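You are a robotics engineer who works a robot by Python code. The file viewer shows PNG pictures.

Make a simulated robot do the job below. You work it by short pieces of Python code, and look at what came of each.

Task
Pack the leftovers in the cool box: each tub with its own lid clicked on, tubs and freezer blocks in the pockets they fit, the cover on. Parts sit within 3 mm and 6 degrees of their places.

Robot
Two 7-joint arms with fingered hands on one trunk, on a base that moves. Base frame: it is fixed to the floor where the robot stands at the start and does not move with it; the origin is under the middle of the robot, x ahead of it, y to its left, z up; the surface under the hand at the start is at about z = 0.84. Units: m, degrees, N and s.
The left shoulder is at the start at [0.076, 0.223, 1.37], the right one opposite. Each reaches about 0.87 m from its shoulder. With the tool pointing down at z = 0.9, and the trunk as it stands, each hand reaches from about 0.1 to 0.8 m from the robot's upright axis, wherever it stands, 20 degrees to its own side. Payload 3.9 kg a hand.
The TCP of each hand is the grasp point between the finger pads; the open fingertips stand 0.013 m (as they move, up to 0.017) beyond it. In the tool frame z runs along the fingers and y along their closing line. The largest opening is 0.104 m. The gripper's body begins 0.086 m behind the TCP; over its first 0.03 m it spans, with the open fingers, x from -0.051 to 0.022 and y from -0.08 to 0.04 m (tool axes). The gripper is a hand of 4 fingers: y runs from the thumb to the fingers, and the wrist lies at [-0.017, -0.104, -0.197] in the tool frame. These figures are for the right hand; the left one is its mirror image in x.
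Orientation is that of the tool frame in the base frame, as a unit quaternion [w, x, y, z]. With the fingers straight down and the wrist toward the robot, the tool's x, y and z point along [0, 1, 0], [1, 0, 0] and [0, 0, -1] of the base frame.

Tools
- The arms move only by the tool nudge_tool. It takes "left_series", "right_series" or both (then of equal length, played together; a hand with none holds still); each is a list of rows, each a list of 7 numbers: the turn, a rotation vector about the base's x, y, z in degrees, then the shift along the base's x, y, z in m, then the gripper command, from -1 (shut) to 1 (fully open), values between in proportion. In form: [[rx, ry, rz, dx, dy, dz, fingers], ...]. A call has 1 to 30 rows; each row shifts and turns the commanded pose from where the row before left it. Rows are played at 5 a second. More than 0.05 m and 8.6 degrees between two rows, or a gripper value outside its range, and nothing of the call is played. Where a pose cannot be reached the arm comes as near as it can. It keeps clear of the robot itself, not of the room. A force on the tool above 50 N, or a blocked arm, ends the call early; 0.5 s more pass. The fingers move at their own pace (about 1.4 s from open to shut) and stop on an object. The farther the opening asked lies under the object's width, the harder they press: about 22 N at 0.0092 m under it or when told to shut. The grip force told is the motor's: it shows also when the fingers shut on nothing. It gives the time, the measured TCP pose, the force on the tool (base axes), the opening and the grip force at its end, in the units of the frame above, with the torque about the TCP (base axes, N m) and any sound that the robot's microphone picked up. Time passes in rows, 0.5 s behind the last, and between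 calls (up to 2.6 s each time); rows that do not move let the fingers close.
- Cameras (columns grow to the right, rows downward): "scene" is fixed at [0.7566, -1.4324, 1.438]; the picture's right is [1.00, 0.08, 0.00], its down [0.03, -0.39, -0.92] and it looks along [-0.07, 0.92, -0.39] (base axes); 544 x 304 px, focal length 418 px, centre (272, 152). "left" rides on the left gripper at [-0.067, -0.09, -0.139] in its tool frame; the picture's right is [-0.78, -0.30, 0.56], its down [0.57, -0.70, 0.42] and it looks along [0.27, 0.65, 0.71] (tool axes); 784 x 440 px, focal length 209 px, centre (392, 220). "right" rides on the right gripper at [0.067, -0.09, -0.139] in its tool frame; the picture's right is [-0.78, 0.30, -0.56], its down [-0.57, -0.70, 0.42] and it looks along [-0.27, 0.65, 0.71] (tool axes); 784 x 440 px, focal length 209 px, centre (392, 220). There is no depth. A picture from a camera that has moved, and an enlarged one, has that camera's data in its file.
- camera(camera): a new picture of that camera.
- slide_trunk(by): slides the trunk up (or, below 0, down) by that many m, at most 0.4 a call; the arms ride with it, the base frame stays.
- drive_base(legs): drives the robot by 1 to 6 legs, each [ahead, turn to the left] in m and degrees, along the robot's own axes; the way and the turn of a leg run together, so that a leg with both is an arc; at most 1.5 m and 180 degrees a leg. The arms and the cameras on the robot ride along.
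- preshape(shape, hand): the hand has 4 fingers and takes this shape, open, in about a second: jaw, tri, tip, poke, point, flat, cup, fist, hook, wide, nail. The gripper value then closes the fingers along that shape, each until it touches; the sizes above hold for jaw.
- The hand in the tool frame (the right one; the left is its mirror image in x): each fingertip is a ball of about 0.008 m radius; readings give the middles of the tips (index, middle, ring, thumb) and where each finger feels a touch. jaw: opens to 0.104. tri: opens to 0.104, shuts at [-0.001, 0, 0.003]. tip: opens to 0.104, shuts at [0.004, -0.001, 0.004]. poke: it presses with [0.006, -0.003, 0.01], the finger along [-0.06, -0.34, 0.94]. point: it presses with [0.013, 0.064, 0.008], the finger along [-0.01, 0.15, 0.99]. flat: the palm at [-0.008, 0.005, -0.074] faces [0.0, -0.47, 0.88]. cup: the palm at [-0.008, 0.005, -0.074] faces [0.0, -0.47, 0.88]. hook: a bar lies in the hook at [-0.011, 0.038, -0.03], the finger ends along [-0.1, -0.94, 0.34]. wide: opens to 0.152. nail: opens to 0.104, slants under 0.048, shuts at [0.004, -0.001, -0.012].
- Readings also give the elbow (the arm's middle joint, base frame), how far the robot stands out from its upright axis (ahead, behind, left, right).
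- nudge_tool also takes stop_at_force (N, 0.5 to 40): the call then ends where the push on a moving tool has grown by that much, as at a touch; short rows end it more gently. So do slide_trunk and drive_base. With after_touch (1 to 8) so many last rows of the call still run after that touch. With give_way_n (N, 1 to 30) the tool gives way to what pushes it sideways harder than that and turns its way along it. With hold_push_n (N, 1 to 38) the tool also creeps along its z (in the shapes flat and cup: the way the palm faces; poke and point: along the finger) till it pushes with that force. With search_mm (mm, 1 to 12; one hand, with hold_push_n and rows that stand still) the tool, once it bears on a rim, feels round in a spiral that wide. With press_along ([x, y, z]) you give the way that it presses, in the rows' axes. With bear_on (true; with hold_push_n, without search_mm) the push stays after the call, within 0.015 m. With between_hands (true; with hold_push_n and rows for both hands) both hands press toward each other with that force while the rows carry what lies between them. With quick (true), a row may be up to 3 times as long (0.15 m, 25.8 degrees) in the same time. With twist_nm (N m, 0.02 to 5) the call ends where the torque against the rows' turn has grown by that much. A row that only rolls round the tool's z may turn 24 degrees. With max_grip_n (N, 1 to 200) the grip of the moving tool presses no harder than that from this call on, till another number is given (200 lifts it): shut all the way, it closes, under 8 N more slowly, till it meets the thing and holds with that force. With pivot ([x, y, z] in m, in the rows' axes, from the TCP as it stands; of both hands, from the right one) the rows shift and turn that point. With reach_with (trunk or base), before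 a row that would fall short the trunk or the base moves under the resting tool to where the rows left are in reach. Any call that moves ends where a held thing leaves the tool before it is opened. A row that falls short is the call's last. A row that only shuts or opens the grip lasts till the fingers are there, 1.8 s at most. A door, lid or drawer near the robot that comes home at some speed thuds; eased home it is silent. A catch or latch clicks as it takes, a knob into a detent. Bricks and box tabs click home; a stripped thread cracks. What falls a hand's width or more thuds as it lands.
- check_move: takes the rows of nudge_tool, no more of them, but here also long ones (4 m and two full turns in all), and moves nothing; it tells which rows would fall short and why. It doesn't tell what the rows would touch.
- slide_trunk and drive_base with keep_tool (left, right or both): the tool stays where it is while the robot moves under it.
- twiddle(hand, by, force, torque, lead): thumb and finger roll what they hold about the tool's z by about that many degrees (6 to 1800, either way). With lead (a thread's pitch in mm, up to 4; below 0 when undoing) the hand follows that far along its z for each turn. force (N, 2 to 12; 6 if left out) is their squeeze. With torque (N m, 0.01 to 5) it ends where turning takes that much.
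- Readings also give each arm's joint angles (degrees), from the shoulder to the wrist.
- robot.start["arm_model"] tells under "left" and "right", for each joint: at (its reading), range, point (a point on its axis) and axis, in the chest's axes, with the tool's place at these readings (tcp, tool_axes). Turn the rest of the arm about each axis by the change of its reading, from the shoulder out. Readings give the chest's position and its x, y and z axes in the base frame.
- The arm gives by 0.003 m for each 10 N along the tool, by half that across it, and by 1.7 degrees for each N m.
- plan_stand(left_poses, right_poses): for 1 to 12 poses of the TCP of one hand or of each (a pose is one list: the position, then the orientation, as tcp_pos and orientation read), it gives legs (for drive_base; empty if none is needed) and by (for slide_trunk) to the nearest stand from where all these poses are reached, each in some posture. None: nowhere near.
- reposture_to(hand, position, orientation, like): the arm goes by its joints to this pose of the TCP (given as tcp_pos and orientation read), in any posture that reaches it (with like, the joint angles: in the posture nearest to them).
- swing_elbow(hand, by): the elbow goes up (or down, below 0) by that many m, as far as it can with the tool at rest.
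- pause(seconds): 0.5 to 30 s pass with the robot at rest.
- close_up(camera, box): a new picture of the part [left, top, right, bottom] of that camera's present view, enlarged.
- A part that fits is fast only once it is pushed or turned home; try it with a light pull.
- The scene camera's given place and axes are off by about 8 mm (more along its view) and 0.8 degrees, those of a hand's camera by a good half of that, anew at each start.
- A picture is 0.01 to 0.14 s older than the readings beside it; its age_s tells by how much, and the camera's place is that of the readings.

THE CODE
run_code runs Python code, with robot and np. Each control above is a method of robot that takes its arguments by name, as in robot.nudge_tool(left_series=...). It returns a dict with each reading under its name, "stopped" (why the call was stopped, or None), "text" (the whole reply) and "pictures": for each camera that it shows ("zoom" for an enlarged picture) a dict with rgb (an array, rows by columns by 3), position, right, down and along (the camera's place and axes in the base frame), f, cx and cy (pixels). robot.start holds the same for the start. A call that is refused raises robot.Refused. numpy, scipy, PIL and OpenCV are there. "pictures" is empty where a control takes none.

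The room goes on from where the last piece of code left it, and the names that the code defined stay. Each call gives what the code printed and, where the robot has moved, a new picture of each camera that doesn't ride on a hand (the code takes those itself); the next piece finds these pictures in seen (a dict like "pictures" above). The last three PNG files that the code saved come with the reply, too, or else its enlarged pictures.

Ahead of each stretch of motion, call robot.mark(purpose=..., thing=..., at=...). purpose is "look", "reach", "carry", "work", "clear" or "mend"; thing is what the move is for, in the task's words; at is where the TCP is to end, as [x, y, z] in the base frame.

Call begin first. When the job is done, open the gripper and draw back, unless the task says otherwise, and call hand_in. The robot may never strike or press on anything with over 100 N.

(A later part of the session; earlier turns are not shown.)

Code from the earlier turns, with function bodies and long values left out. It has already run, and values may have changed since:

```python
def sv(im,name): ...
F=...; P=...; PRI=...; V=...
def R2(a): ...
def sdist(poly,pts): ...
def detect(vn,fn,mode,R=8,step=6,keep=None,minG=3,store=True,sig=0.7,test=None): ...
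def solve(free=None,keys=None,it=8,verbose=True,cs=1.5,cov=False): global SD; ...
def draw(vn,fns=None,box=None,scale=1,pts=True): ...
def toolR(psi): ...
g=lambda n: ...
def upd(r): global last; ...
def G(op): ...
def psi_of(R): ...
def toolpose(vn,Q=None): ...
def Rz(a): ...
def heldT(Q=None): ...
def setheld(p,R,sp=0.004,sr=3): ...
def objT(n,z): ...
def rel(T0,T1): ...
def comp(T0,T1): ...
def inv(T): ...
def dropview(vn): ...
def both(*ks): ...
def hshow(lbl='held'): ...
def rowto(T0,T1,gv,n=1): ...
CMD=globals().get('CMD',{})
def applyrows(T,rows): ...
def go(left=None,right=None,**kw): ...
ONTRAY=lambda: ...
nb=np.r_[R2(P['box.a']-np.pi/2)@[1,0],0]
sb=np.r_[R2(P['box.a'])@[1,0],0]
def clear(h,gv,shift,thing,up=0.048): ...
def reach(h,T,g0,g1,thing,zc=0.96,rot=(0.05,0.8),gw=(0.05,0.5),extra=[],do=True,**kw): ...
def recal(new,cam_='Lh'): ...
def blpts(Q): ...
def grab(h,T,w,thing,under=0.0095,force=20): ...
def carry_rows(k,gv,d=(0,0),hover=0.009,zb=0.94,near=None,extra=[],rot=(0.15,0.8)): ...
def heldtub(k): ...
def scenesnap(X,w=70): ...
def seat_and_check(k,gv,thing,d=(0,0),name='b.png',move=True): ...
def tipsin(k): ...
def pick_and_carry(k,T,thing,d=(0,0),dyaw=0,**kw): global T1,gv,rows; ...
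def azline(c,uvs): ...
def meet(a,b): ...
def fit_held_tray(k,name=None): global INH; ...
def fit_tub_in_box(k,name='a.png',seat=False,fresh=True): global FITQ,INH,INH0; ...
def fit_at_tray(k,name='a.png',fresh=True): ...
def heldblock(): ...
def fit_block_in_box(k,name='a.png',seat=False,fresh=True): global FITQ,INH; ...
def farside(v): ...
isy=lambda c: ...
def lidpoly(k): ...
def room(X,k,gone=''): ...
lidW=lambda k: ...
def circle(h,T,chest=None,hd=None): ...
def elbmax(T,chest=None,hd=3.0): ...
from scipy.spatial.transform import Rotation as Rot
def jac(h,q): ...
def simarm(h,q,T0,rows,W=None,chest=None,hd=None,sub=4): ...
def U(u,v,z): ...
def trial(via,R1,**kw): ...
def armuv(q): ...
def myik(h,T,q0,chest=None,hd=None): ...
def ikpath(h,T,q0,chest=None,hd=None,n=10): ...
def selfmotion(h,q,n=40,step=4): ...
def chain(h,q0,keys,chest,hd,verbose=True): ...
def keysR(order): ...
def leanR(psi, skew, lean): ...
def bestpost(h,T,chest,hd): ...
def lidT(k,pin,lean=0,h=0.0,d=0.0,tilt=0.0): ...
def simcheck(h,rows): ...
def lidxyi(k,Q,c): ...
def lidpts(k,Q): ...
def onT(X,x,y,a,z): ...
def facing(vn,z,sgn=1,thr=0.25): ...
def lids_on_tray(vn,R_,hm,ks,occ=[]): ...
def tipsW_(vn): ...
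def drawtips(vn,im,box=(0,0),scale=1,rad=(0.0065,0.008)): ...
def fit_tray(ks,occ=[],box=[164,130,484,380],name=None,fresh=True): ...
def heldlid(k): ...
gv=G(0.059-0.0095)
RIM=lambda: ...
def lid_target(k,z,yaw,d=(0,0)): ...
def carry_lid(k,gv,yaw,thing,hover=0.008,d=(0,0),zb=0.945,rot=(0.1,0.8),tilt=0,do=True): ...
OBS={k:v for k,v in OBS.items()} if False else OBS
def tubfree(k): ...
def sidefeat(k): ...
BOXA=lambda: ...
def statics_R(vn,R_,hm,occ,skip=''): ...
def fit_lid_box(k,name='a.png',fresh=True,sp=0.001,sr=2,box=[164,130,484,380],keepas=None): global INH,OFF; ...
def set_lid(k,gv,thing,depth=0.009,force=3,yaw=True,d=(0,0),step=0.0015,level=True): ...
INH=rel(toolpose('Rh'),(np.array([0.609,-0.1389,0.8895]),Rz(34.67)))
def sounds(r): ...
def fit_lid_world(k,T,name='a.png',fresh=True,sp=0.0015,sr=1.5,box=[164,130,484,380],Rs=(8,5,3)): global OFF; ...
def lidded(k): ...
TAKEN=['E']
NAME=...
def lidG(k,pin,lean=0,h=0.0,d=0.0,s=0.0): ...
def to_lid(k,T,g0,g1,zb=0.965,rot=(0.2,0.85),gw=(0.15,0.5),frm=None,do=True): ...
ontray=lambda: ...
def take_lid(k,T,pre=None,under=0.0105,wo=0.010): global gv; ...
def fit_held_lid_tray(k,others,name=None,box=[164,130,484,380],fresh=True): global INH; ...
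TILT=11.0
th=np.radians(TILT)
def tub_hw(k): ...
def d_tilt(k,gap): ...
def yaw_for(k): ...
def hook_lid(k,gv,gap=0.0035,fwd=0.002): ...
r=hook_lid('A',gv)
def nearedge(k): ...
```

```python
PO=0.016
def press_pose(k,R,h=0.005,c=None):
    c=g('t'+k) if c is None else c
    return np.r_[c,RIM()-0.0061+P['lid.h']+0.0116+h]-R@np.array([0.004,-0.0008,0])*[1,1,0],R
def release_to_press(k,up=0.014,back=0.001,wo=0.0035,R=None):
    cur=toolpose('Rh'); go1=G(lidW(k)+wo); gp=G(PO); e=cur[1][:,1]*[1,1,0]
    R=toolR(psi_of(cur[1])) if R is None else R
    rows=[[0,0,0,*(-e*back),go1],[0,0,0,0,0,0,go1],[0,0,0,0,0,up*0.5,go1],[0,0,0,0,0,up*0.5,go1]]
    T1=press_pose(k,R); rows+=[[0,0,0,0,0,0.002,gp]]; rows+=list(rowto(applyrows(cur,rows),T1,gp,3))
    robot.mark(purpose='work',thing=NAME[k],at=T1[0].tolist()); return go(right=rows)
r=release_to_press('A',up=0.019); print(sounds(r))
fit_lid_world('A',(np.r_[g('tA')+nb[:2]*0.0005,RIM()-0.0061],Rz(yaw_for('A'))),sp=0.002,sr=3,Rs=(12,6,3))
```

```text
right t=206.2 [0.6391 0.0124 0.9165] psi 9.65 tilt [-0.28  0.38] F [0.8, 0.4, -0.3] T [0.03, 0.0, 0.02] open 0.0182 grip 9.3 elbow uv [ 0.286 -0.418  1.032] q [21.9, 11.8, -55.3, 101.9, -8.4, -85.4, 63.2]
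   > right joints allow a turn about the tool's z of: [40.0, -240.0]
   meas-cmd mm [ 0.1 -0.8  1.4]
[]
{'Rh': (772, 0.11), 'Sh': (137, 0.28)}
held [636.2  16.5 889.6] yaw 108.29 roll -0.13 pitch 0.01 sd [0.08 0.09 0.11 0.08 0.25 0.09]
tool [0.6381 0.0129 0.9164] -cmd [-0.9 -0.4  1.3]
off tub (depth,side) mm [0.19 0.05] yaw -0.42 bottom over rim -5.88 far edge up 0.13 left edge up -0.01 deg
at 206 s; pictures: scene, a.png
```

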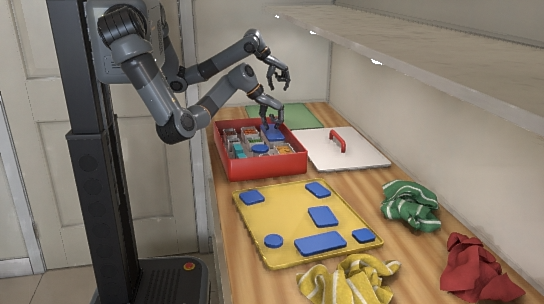

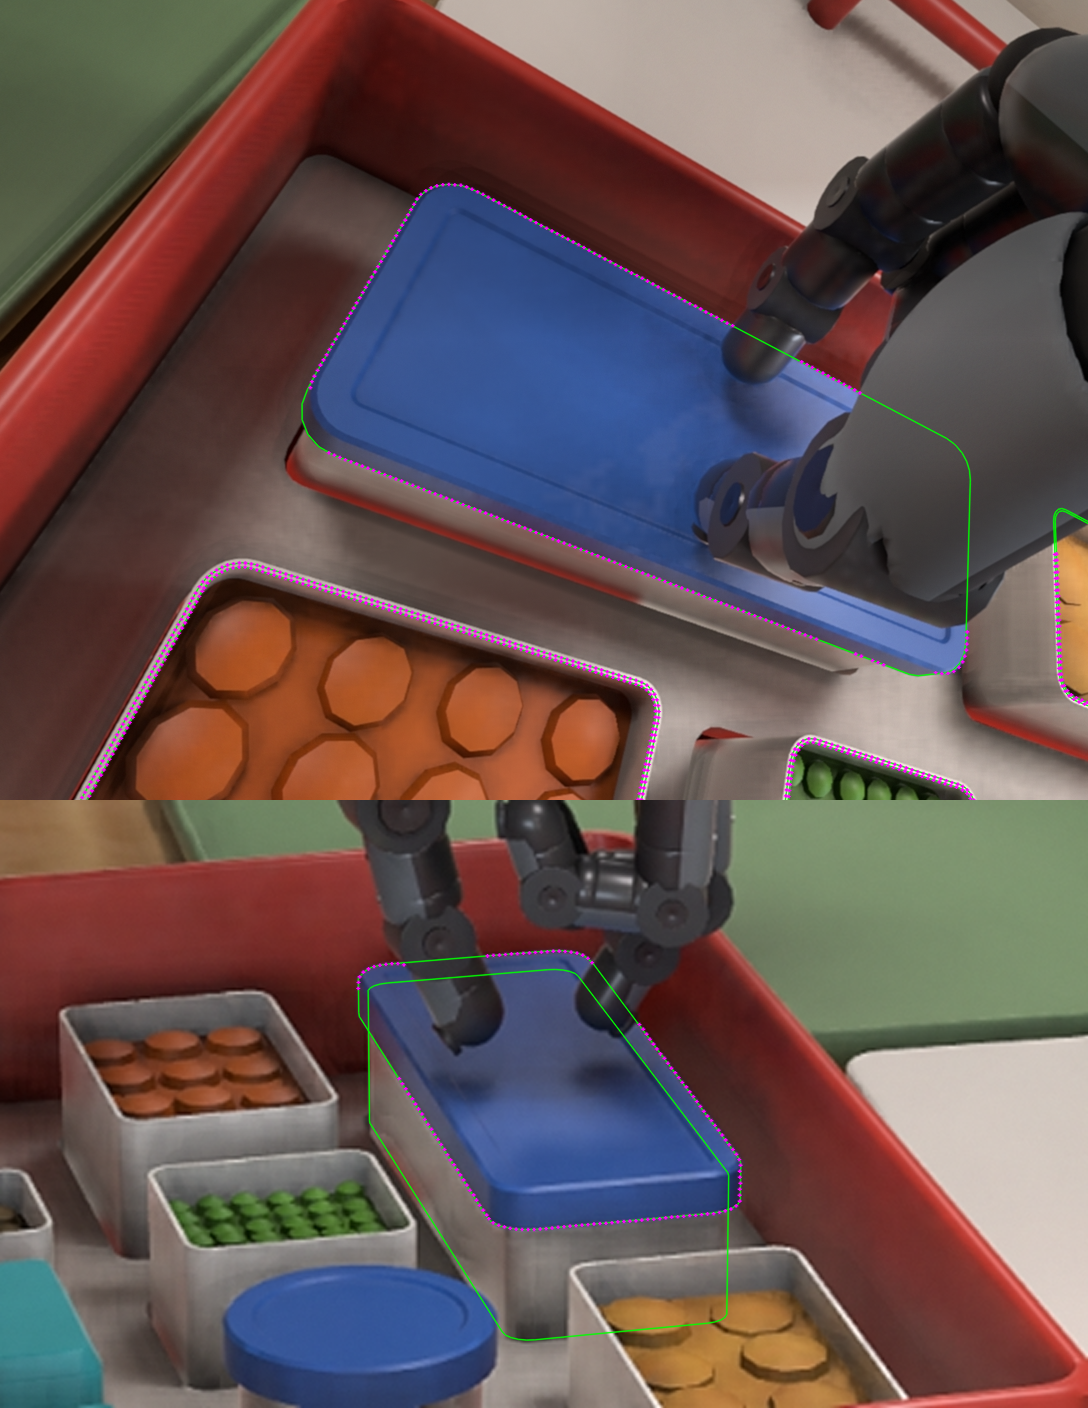

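```python
def press(k,force=19,over=0.019,gp=None):
    gp=G(PO) if gp is None else gp
    cur=toolpose('Rh')[0]; h=cur[2]-(P['h.z']+P['lid.h']+0.0116); n=int(round(over/0.0019))
    rows=[[0,0,0,0,0,-h/2,gp]]*2+[[0,0,0,0,0,-over/n,gp]]*n
    robot.mark(purpose='work',thing=NAME[k],at=(cur-[0,0,h+0.003]).tolist()); r=go(right=rows,stop_at_force=force); print(sounds(r),last['right_fingertips']); return r
T_=heldT(); r=press('A'); fit_lid_world('A',(T_[0]-[0,0,0.0007],T_[1]))
```

```text
right t=208.7 [0.6367 0.013  0.9108] psi 9.82 tilt [-0.59  0.19] F [1.2, -0.6, 4.0] T [0.01, 0.06, 0.03] open 0.0144 grip 0.0 elbow uv [ 0.287 -0.419  1.03 ] q [21.5, 11.6, -55.5, 101.0, -9.0, -84.4, 63.2]
   > right_touch: [-, -, -, [0.0038, -0.0202, 0.0146]]
   > right joints allow a turn about the tool's z of: [40.0, -240.0]
   > heard: snap
   > stopped in row 10 (right hand): the force on the tool changed by as much as was asked; the commanded pose now lies on the row's line, as far along as the tool got
['heard: snap'] [[0.0081, 0.015, 0.0037], [-0.0113, -0.0022, -0.0463], [-0.0298, -0.0072, -0.0535], [0.0006, -0.017, 0.0028]]
{'Rh': (781, 0.12), 'Sh': (135, 0.38)}
held [636.1  16.8 888.5] yaw 108.30 roll -0.09 pitch 0.03 sd [0.08 0.09 0.11 0.08 0.24 0.09]
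tool [0.6379 0.0133 0.9109] -cmd [1.2 0.3 0.1]
off tub (depth,side) mm [0.2  0.37] yaw -0.40 bottom over rim -7.00 far edge up 0.09 left edge up -0.03 deg
at 209 s; pictures: scene, a.png
```

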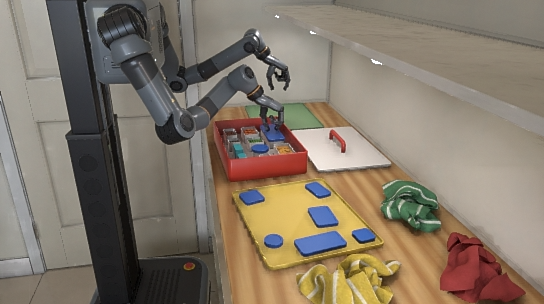

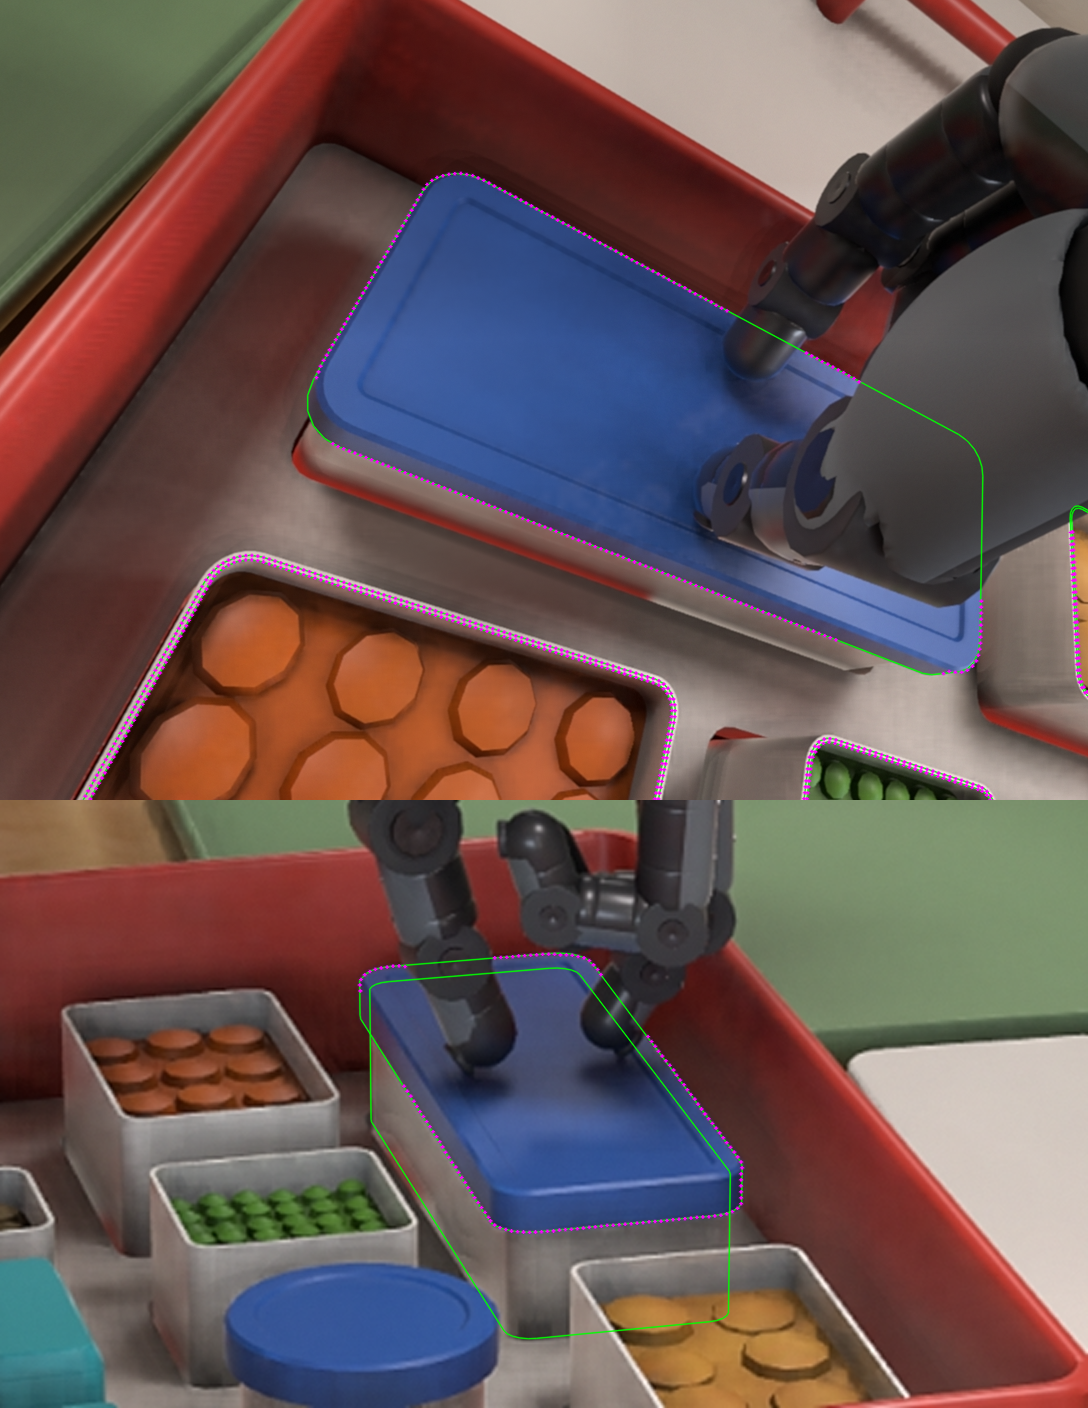

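```python
lidded('A')
pinB=np.degrees(P['lB.a'])-90; TB=lidG('B',pinB,d=-0.0038)
r=to_lid('B',lidG('B',pinB,h=0.013,d=-0.003),G(PO),G(0.059+0.005),rot=(0.15,0.9))
hm=fit_tray(ontray(),name='a.png'); print(last['right_fingertips'])
def tipgap(k,T=None):
    p,R=toolpose('Rh') if T is None else T; X=(p+V['Rh']['tips']@R.T)[[0,3]]
    print('tip centres from own lid',(sdist(lidpoly(k),X[:,:2])*1000).round(1),'room',room(X,k,''.join(TAKEN)),'height',((X[:,2]-P['ytray.z'])*1000).round(1))
tipgap('B'); tipgap('B',TB)
```

```text
20
model: elbow u,v,z ranges [ 0.21 -0.55  1.03] [ 0.29 -0.42  1.08] end q [ 18.  36.  -3.  65.  -1. -78.  82.] margin 20.0 j 6
every row is in reach
right fingertips at the last pose, as now bent (base frame): [[0.807, -0.609, 0.864], [0.784, -0.598, 0.914], [0.765, -0.6, 0.922], [0.791, -0.581, 0.865]]
right t=213.0 [ 0.7936 -0.5966  0.8685] psi -72.98 tilt [0.45 0.07] F [0.4, 0.2, -0.2] T [-0.01, 0.04, -0.01] open 0.0615 grip 0.1 elbow uv [ 0.261 -0.552  1.085] q [18.1, 36.1, -4.0, 65.6, 0.3, -78.5, 82.3]
   > right joints allow a turn about the tool's z of: [40.0, -120.0]
   meas-cmd mm [-1.1  0.4 -0.8]
{'Rh': (269, 0.16)}
tool [ 0.793  -0.5965  0.8688] - cmd [-1.8  0.5 -0.5] - meas [-0.6  0.1  0.3] sd [0.13 0.13 0.06]
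[[0.0097, 0.0382, 0.0037], [-0.0113, -0.0022, -0.0463], [-0.0298, -0.0072, -0.0535], [-0.0002, -0.0401, 0.0034]]
tip centres from own lid [ 5.8 14.1] room [(np.float64(9.6), 'rim'), (np.float64(36.0), 'C')] height [19.6 20.2]
tip centres from own lid [ 6.2 13.7] room [(np.float64(9.2), 'rim'), (np.float64(35.4), 'C')] height [7.3 7.6]
at 213 s; pictures: scene, a.png
```

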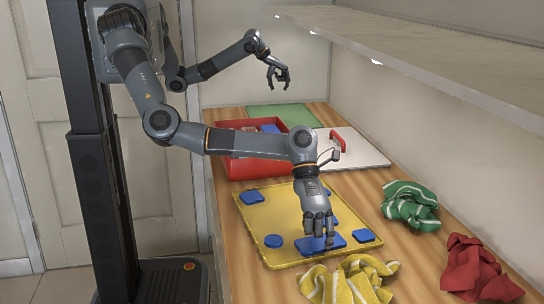

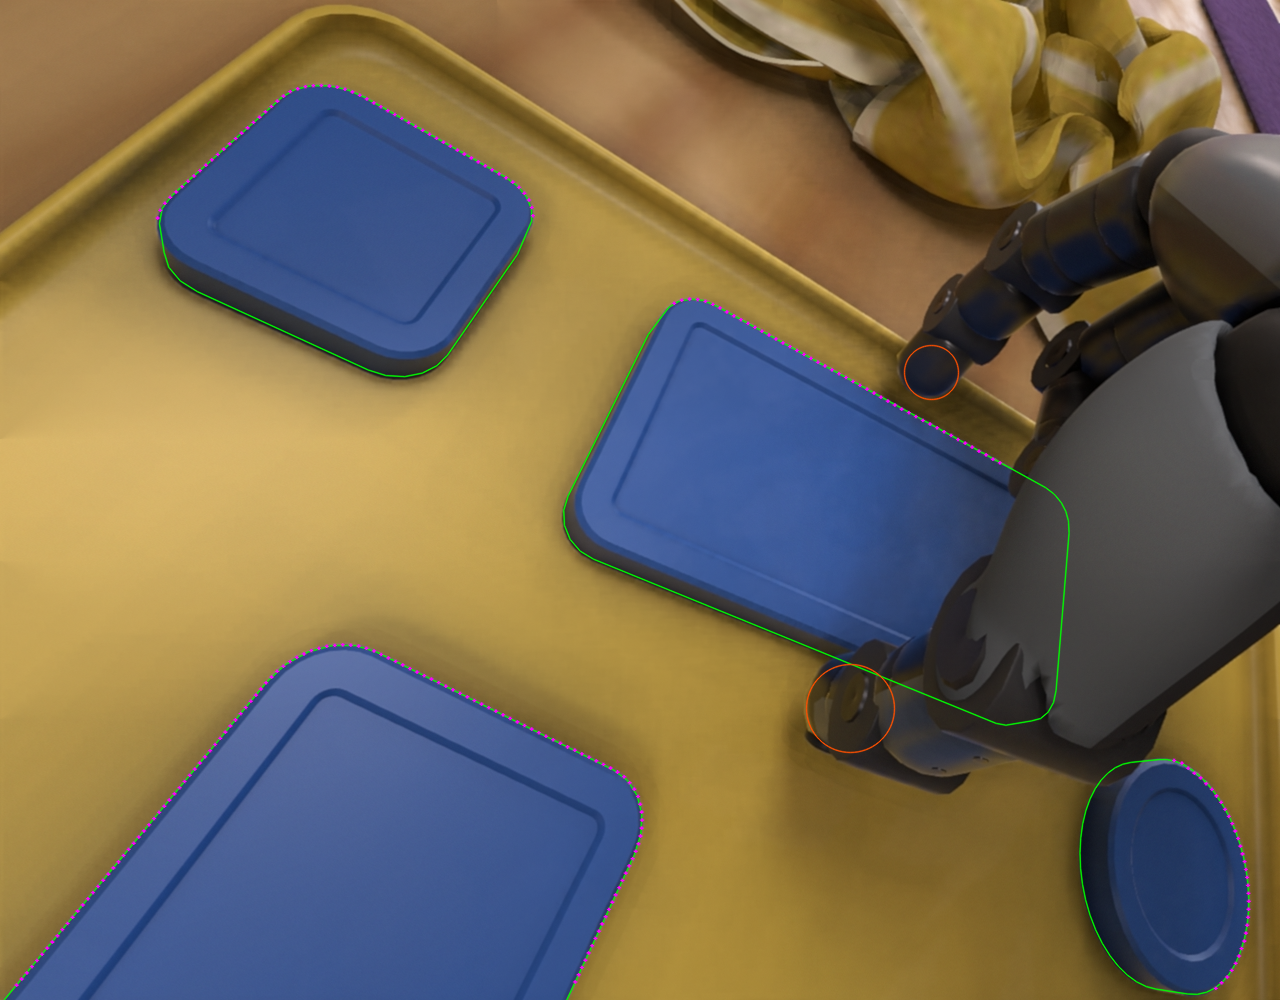

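```python
take_lid('B',TB,wo=0.005); fit_held_lid_tray('B',ontray(),'a.png')
```

```text
correction [-0.2  -0.14  0.34] [  1.4   0.2 -12.3]
right t=214.6 [ 0.7957 -0.597   0.856 ] psi -72.39 tilt [-0.13  0.1 ] F [0.5, -0.5, 3.2] T [-0.02, -0.06, -0.03] open 0.0546 grip 18.9 elbow uv [ 0.265 -0.552  1.082] q [18.7, 35.6, -5.1, 62.9, -0.6, -76.0, 83.2]
   > left_mean force: [0.17, -0.11, -0.02]
   > right_mean force: [0.12, -0.36, 3.54]
   > right_touch: [[0.0099, 0.0312, 0.006], -, -, [0.0001, -0.0296, 0.0029]]
   > right joints allow a turn about the tool's z of: [40.0, -110.0]
   meas-cmd mm [-0.5 -0.2 -1. ]
[[0.01, 0.0341, 0.0044], [-0.0103, -0.0026, -0.0488], [-0.0299, -0.0069, -0.0557], [-0.0014, -0.0348, 0.0033]]
{'Rh': (204, 0.12)}
tool [ 0.7956 -0.5964  0.8569] - cmd [-0.5  0.4 -0.1] - meas [-0.1  0.6  0.9] sd [0.14 0.15 0.08]
{'Rh': (338, 0.19)}
held [ 799.3 -596.4  845.6] yaw 26.67 roll -0.20 pitch -0.15 sd [0.08 0.11 0.16 0.14 0.15 0.15]
in hand [0.0035 0.001  0.0112] moved [-0.9  0.9] 1.27
at 215 s; pictures: scene, a.png
```

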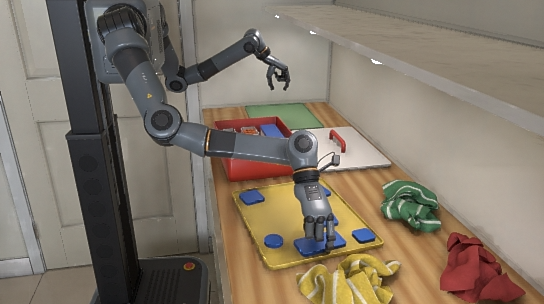

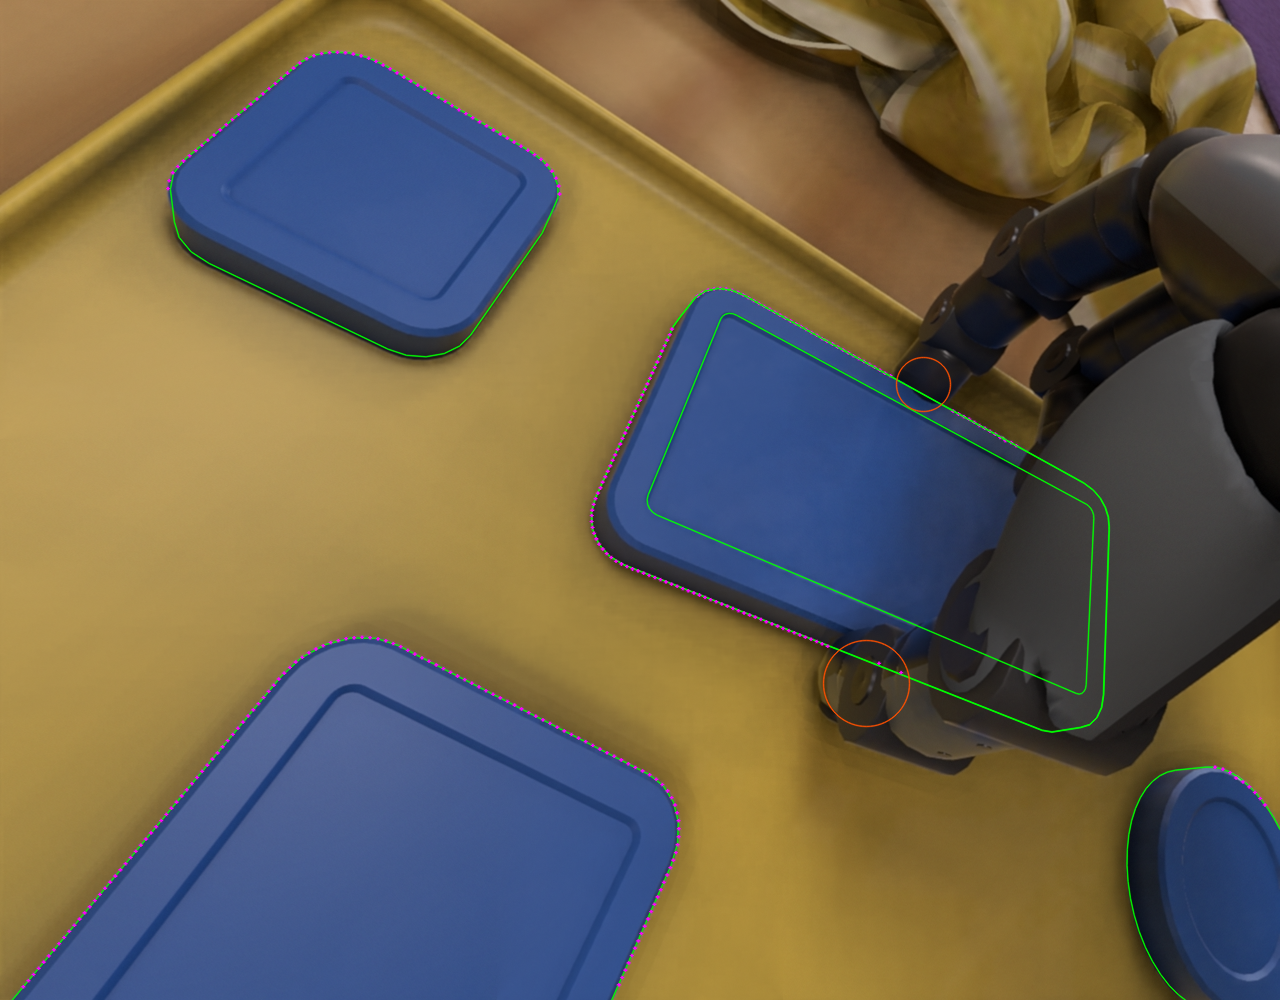

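```python
print(yaw_for('B'))
r=carry_lid('B',gv,yaw_for('B'),NAME['B'],hover=0.008+0.0295*np.sin(th),d=(d_tilt('B',0.0035),0),tilt=TILT,zb=0.955,rot=(0.1,0.82))
if r: fit_lid_box('B',sp=0.0015,sr=3)
```

```text
108.1400810952055
18 [ 0.6889 -0.1481  0.9198] 8.805349844958
model: elbow u,v,z ranges [ 0.16 -0.56  1.04] [ 0.26 -0.51  1.08] end q [  3.  30. -40. 116. -11. -65.  55.] margin 20.0 j 4
every row is in reach
right fingertips at the last pose, as now bent (base frame): [[0.722, -0.133, 0.921], [0.68, -0.163, 0.965], [0.678, -0.182, 0.971], [0.656, -0.154, 0.91]]
right t=218.7 [ 0.6886 -0.1477  0.9187] psi 8.46 tilt [-10.64   1.9 ] F [-0.4, -0.1, -0.5] T [-0.01, -0.01, 0.01] open 0.0538 grip 12.1 elbow uv [ 0.19  -0.513  1.036] q [3.9, 30.5, -39.8, 116.4, -10.7, -66.1, 55.3]
   > right_touch: [[0.0088, 0.0302, 0.0046], -, -, [0.0, -0.0292, 0.003]]
   > right joints allow a turn about the tool's z of: [80.0, -260.0]
   meas-cmd mm [-0.3  0.4 -1.1]
{'Rh': (601, 0.12), 'Sh': (59, 0.42)}
held [ 690.8 -143.4  907.8] yaw 107.88 roll -11.26 pitch -1.15 sd [0.12 0.07 0.15 0.13 0.37 0.13]
in hand [0.004  0.0009 0.0116] tool [ 0.6884 -0.1481  0.9189] -cmd [-0.4 -0.1 -0.9]
off tub (depth,side) mm [-1.54  0.56] yaw -0.26 bottom over rim 12.4 far edge up 11.21 left edge up 0.90 deg
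at 219 s; pictures: scene, a.png
```

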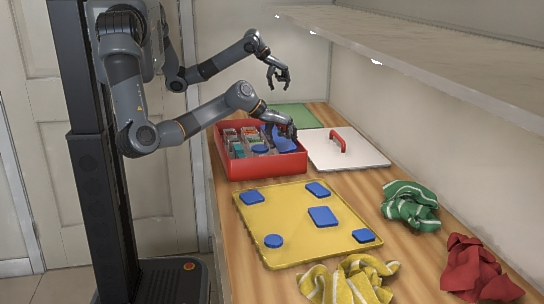

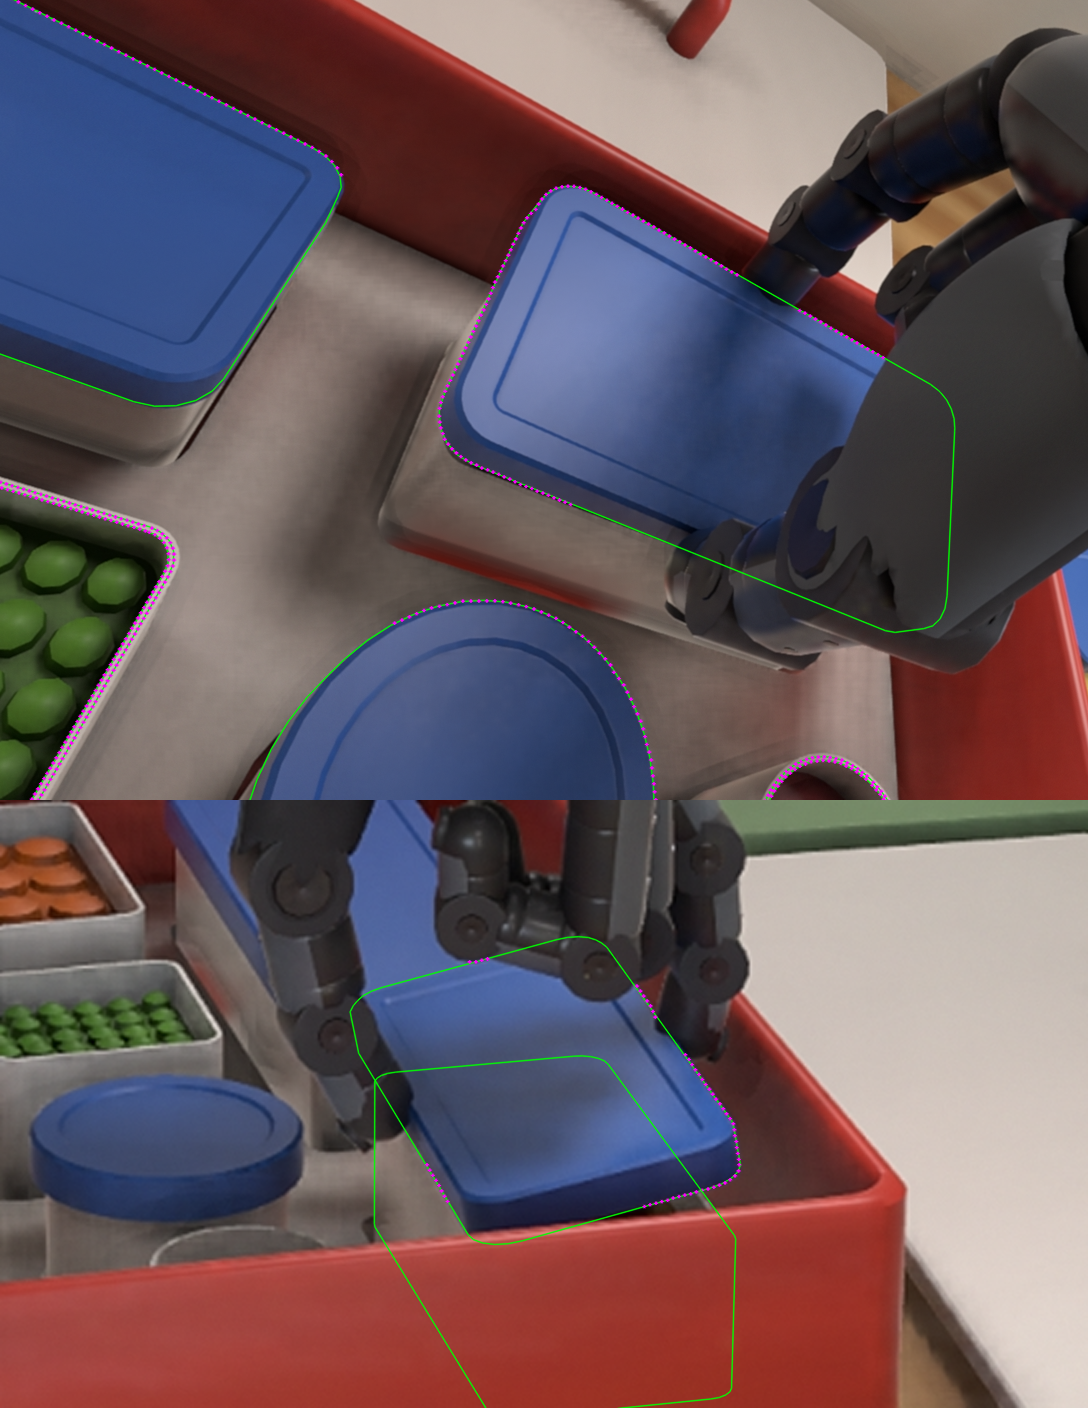

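```python
r=hook_lid('B',gv,fwd=0.0018); fit_lid_box('B',sp=0.001,sr=1.5)
def nearedge(k):
    p,R=heldT(); L=P[f'l{k}.L']/2-0.01; X=np.array([[x,y,0] for x in(-L,L) for y in(-lidW(k)/2,lidW(k)/2)])@R.T+p
    e=R2(P[f't{k}.a'])[:,1]; e=e*np.sign(e@nb[:2])
    for x in X: print('  bottom corner: outside tub side by %.1f, over rim %.1f'%((abs((x[:2]-g('t'+k))@e)-tub_hw(k))*1000,(x[2]-RIM())*1000),'far' if (x[:2]-g('t'+k))@e>0 else 'near')
nearedge('B')
```

```text
corr [-1.01 -0.05  0.27] [ 0.6 -0.2 -2.3]
right t=220.8 [ 0.6924 -0.148   0.9045] psi 9.05 tilt [-10.48   0.8 ] F [-1.4, 0.8, 1.3] T [-0.04, 0.07, 0.01] open 0.0533 grip 11.6 elbow uv [ 0.193 -0.511  1.036] q [4.2, 30.2, -40.5, 113.9, -11.4, -64.4, 55.2]
   > right_touch: [[0.0087, 0.0288, 0.0037], -, -, [0.0, -0.0284, 0.0024]]
   > right joints allow a turn about the tool's z of: [80.0, -260.0]
   meas-cmd mm [ 1.2 -0.3 -2.5]
{'Rh': (573, 0.12), 'Sh': (29, 0.71)}
held [ 693.9 -145.2  893.4] yaw 108.88 roll -9.93 pitch -1.85 sd [0.22 0.12 0.32 0.26 0.36 0.34]
in hand [0.003  0.0009 0.0117] tool [ 0.6914 -0.1487  0.9047] -cmd [ 0.2 -1.1 -2.3]
off tub (depth,side) mm [ 0.8  -2.14] yaw 0.74 bottom over rim -2.1 far edge up 9.89 left edge up 1.79 deg
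  bottom corner: outside tub side by 3.9, over rim 1.4 far
  bottom corner: outside tub side by 1.0, over rim -8.7 near
  bottom corner: outside tub side by 2.7, over rim 4.5 far
  bottom corner: outside tub side by 2.3, over rim -5.6 near
at 221 s; pictures: scene, a.png
```

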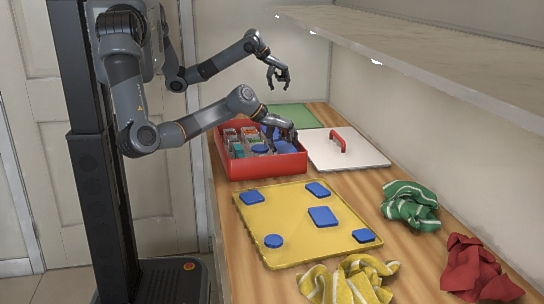

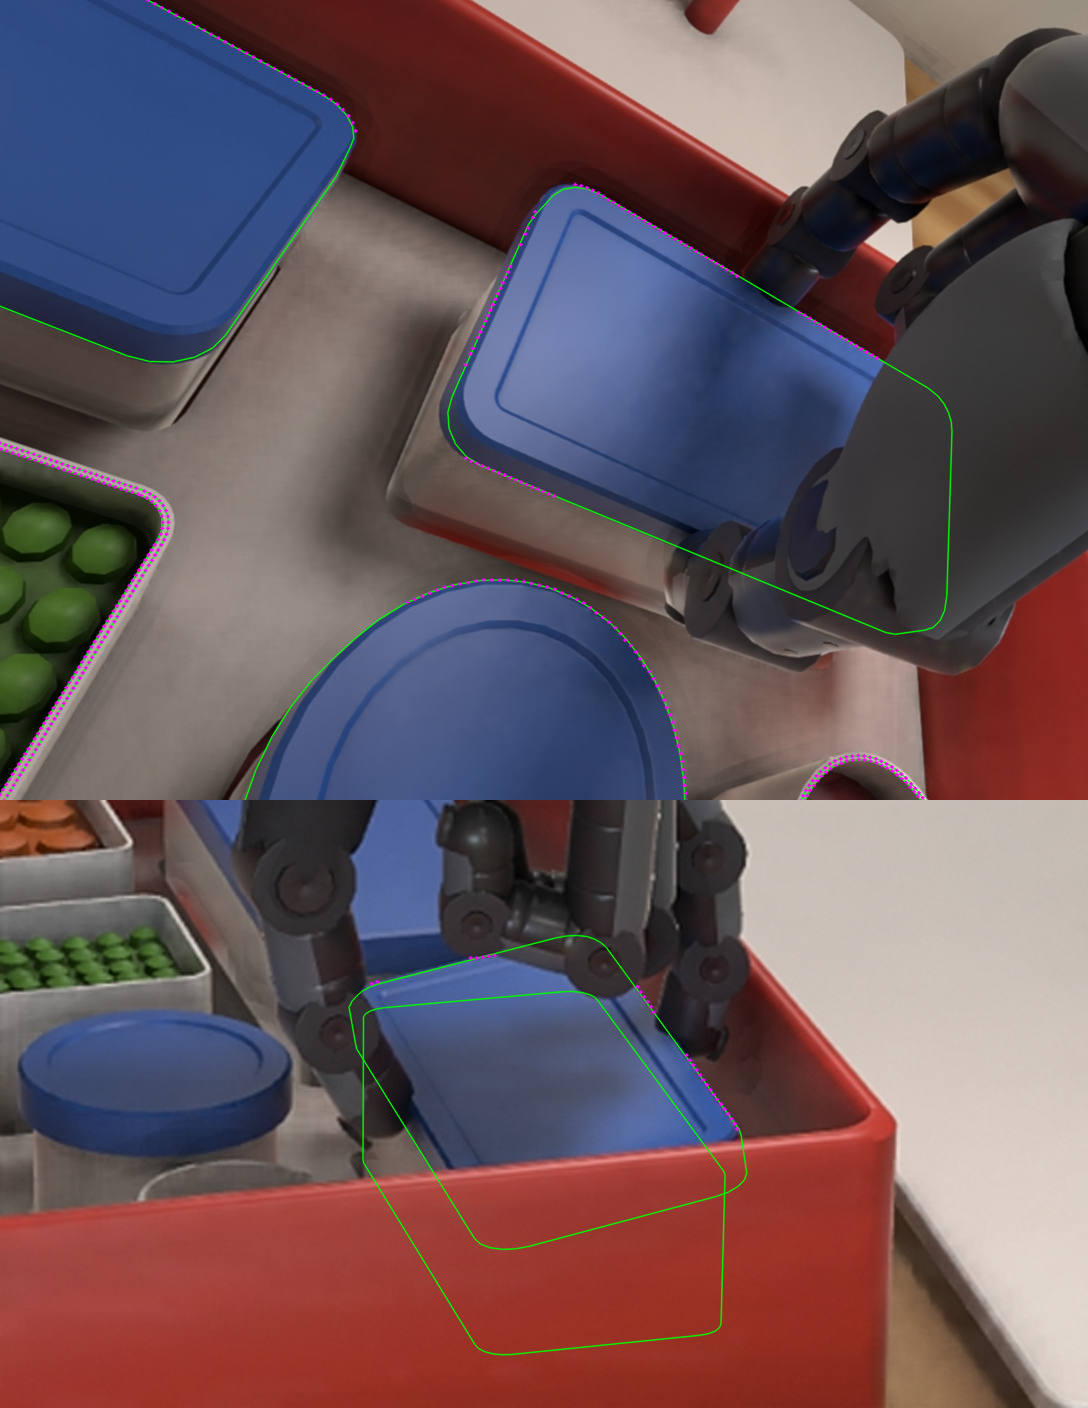

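```python
r=release_to_press('B',up=0.019,back=0.0003); print(sounds(r))
fit_lid_world('B',(np.r_[g('tB')+nb[:2]*0.0003,RIM()-0.0061],Rz(yaw_for('B'))),sp=0.001,sr=1.5,Rs=(6,4,3))
```

```text
right t=223.5 [ 0.6934 -0.1461  0.9162] psi 9.08 tilt [-0.03  0.32] F [-0.4, -0.1, -0.6] T [0.01, -0.02, 0.02] open 0.0207 grip 0.9 elbow uv [ 0.228 -0.509  1.041] q [11.1, 28.9, -38.3, 113.6, 2.3, -76.9, 49.6]
   > right joints allow a turn about the tool's z of: [80.0, -240.0]
   meas-cmd mm [-0.2  0.1 -2.2]
[]
{'Rh': (584, 0.14), 'Sh': (59, 0.56)}
held [ 692.7 -143.6  890. ] yaw 108.82 roll -0.49 pitch 0.39 sd [0.1  0.12 0.17 0.13 0.24 0.2 ]
tool [ 0.6939 -0.1468  0.9164] -cmd [ 0.3 -0.6 -2. ]
off tub (depth,side) mm [ 0.18 -0.27] yaw 0.68 bottom over rim -5.45 far edge up 0.48 left edge up -0.39 deg
at 224 s; pictures: scene, a.png
```

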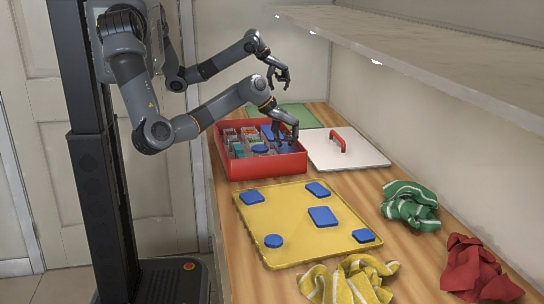

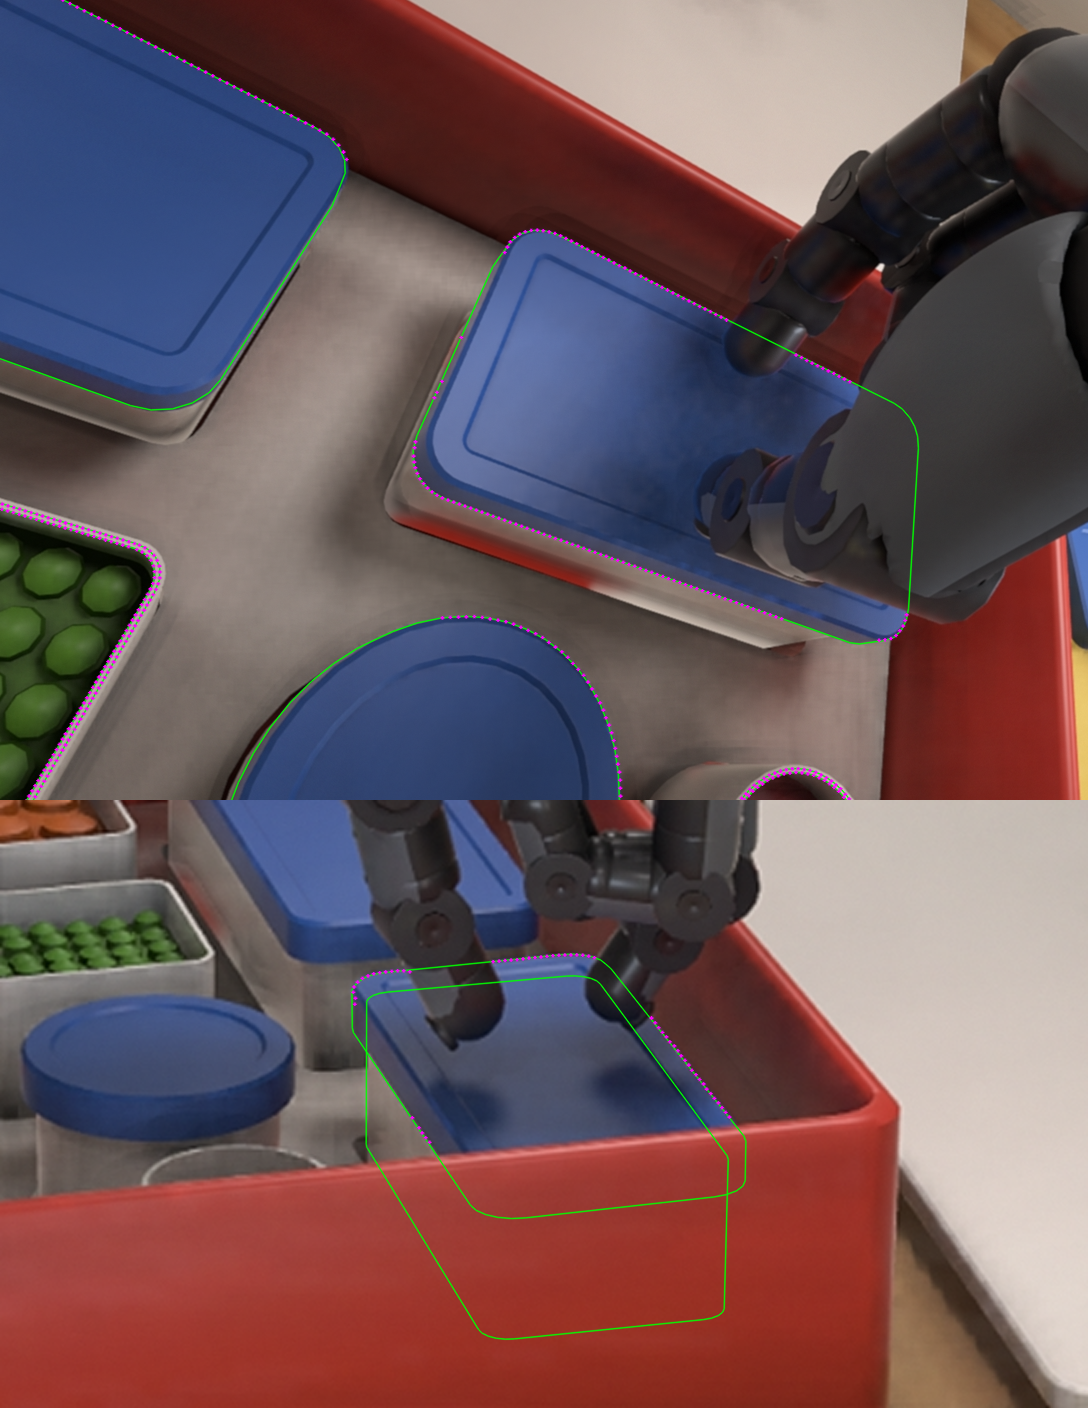

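```python
T_=heldT(); r=press('B'); fit_lid_world('B',(T_[0]-[0,0,0.001],T_[1]),sp=0.001,Rs=(6,4,3))
```

```text
right t=226.2 [ 0.6966 -0.1465  0.9105] psi 9.08 tilt [-0.11  0.4 ] F [1.0, 0.1, 3.2] T [0.02, 0.07, -0.01] open 0.0179 grip 0.0 elbow uv [ 0.229 -0.506  1.038] q [11.1, 28.5, -38.4, 112.3, 2.1, -75.8, 49.6]
   > right_touch: [-, -, -, [0.0042, -0.024, 0.014]]
   > right joints allow a turn about the tool's z of: [80.0, -240.0]
   > heard: snap
   > stopped in row 11 (right hand): the force on the tool changed by as much as was asked; the commanded pose now lies on the row's line, as far along as the tool got
['heard: snap'] [[0.008, 0.0163, 0.0041], [-0.0109, -0.0037, -0.0466], [-0.03, -0.0075, -0.0537], [0.0002, -0.02, 0.0036]]
{'Rh': (578, 0.13), 'Sh': (51, 0.41)}
held [ 692.8 -144.7  888.6] yaw 108.80 roll -0.42 pitch -0.24 sd [0.11 0.09 0.23 0.16 0.25 0.25]
tool [ 0.6965 -0.1456  0.9108] -cmd [-0.1  0.9  0.3]
off tub (depth,side) mm [-0.08 -1.29] yaw 0.66 bottom over rim -6.83 far edge up 0.42 left edge up 0.24 deg
at 226 s; pictures: scene, a.png
```

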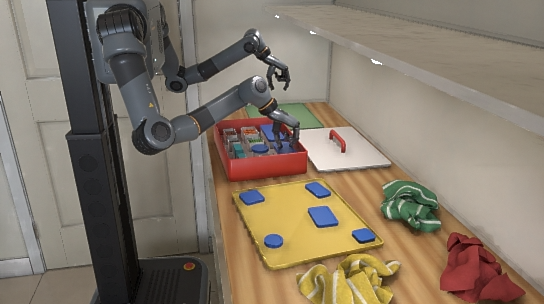

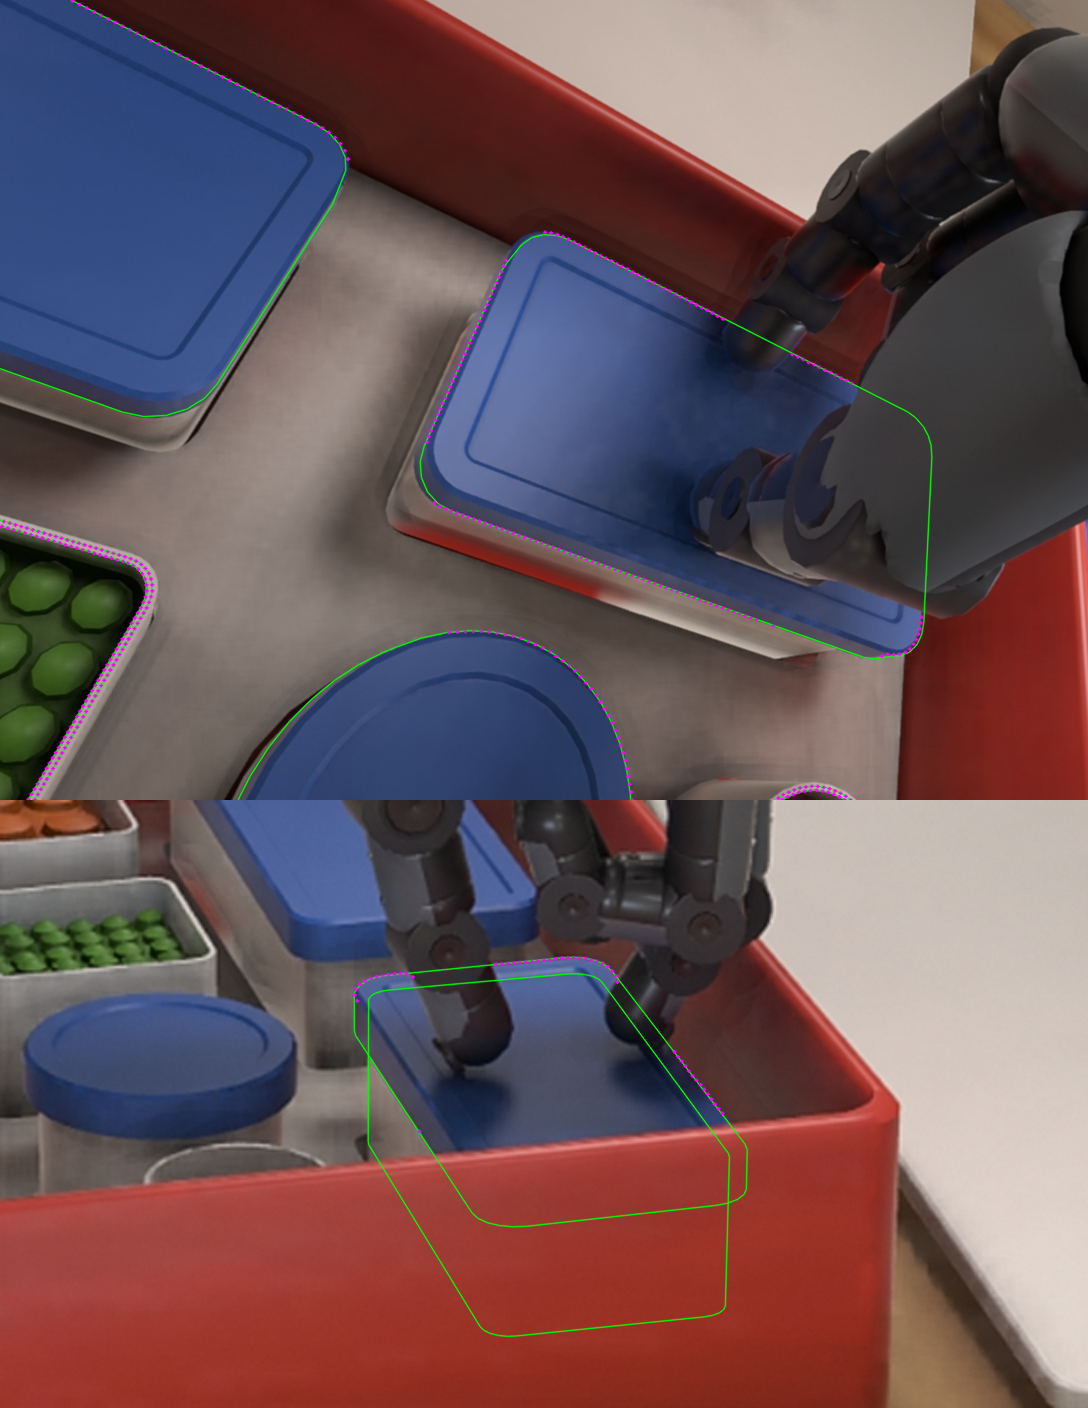

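```python
P['h.x'],P['h.y']=0.6927,-0.1437; lidded('B')
pinC=np.degrees(P['lC.a'])-90; TC=lidG('C',pinC)
r=to_lid('C',lidG('C',pinC,h=0.011),G(PO),G(0.059+0.012))
hm=fit_tray(ontray(),name='a.png'); tipgap('C')
```

```text
13
model: elbow u,v,z ranges [ 0.19 -0.6   1.04] [ 0.24 -0.51  1.11] end q [  9.  48. -10.  82.  46. -49.   5.] margin 25.0 j 4
every row is in reach
right fingertips at the last pose, as now bent (base frame): [[0.824, -0.472, 0.862], [0.807, -0.494, 0.912], [0.807, -0.513, 0.92], [0.789, -0.486, 0.862]]
right t=229.2 [ 0.8087 -0.4825  0.864 ] psi 9.82 tilt [0.32 0.03] F [-0.1, 0.7, 0.8] T [0.02, 0.0, -0.01] open 0.0716 grip 0.0 elbow uv [ 0.205 -0.594  1.102] q [8.3, 47.7, -9.9, 82.8, 45.4, -49.0, 5.2]
   > right joints allow a turn about the tool's z of: [130.0, -60.0]
   meas-cmd mm [-2.5  0.2 -3.3]
{'Rh': (49, 0.15)}
tool [ 0.8082 -0.4833  0.8633] - cmd [-3.  -0.6 -4. ] - meas [-0.5 -0.8 -0.7] sd [0.4  0.36 0.47]
tip centres from own lid [10.6 17.2] room [(np.float64(48.2), 'rim'), (np.float64(106.6), 'F')] height [14.2 15.1]
at 229 s; pictures: scene, a.png
```

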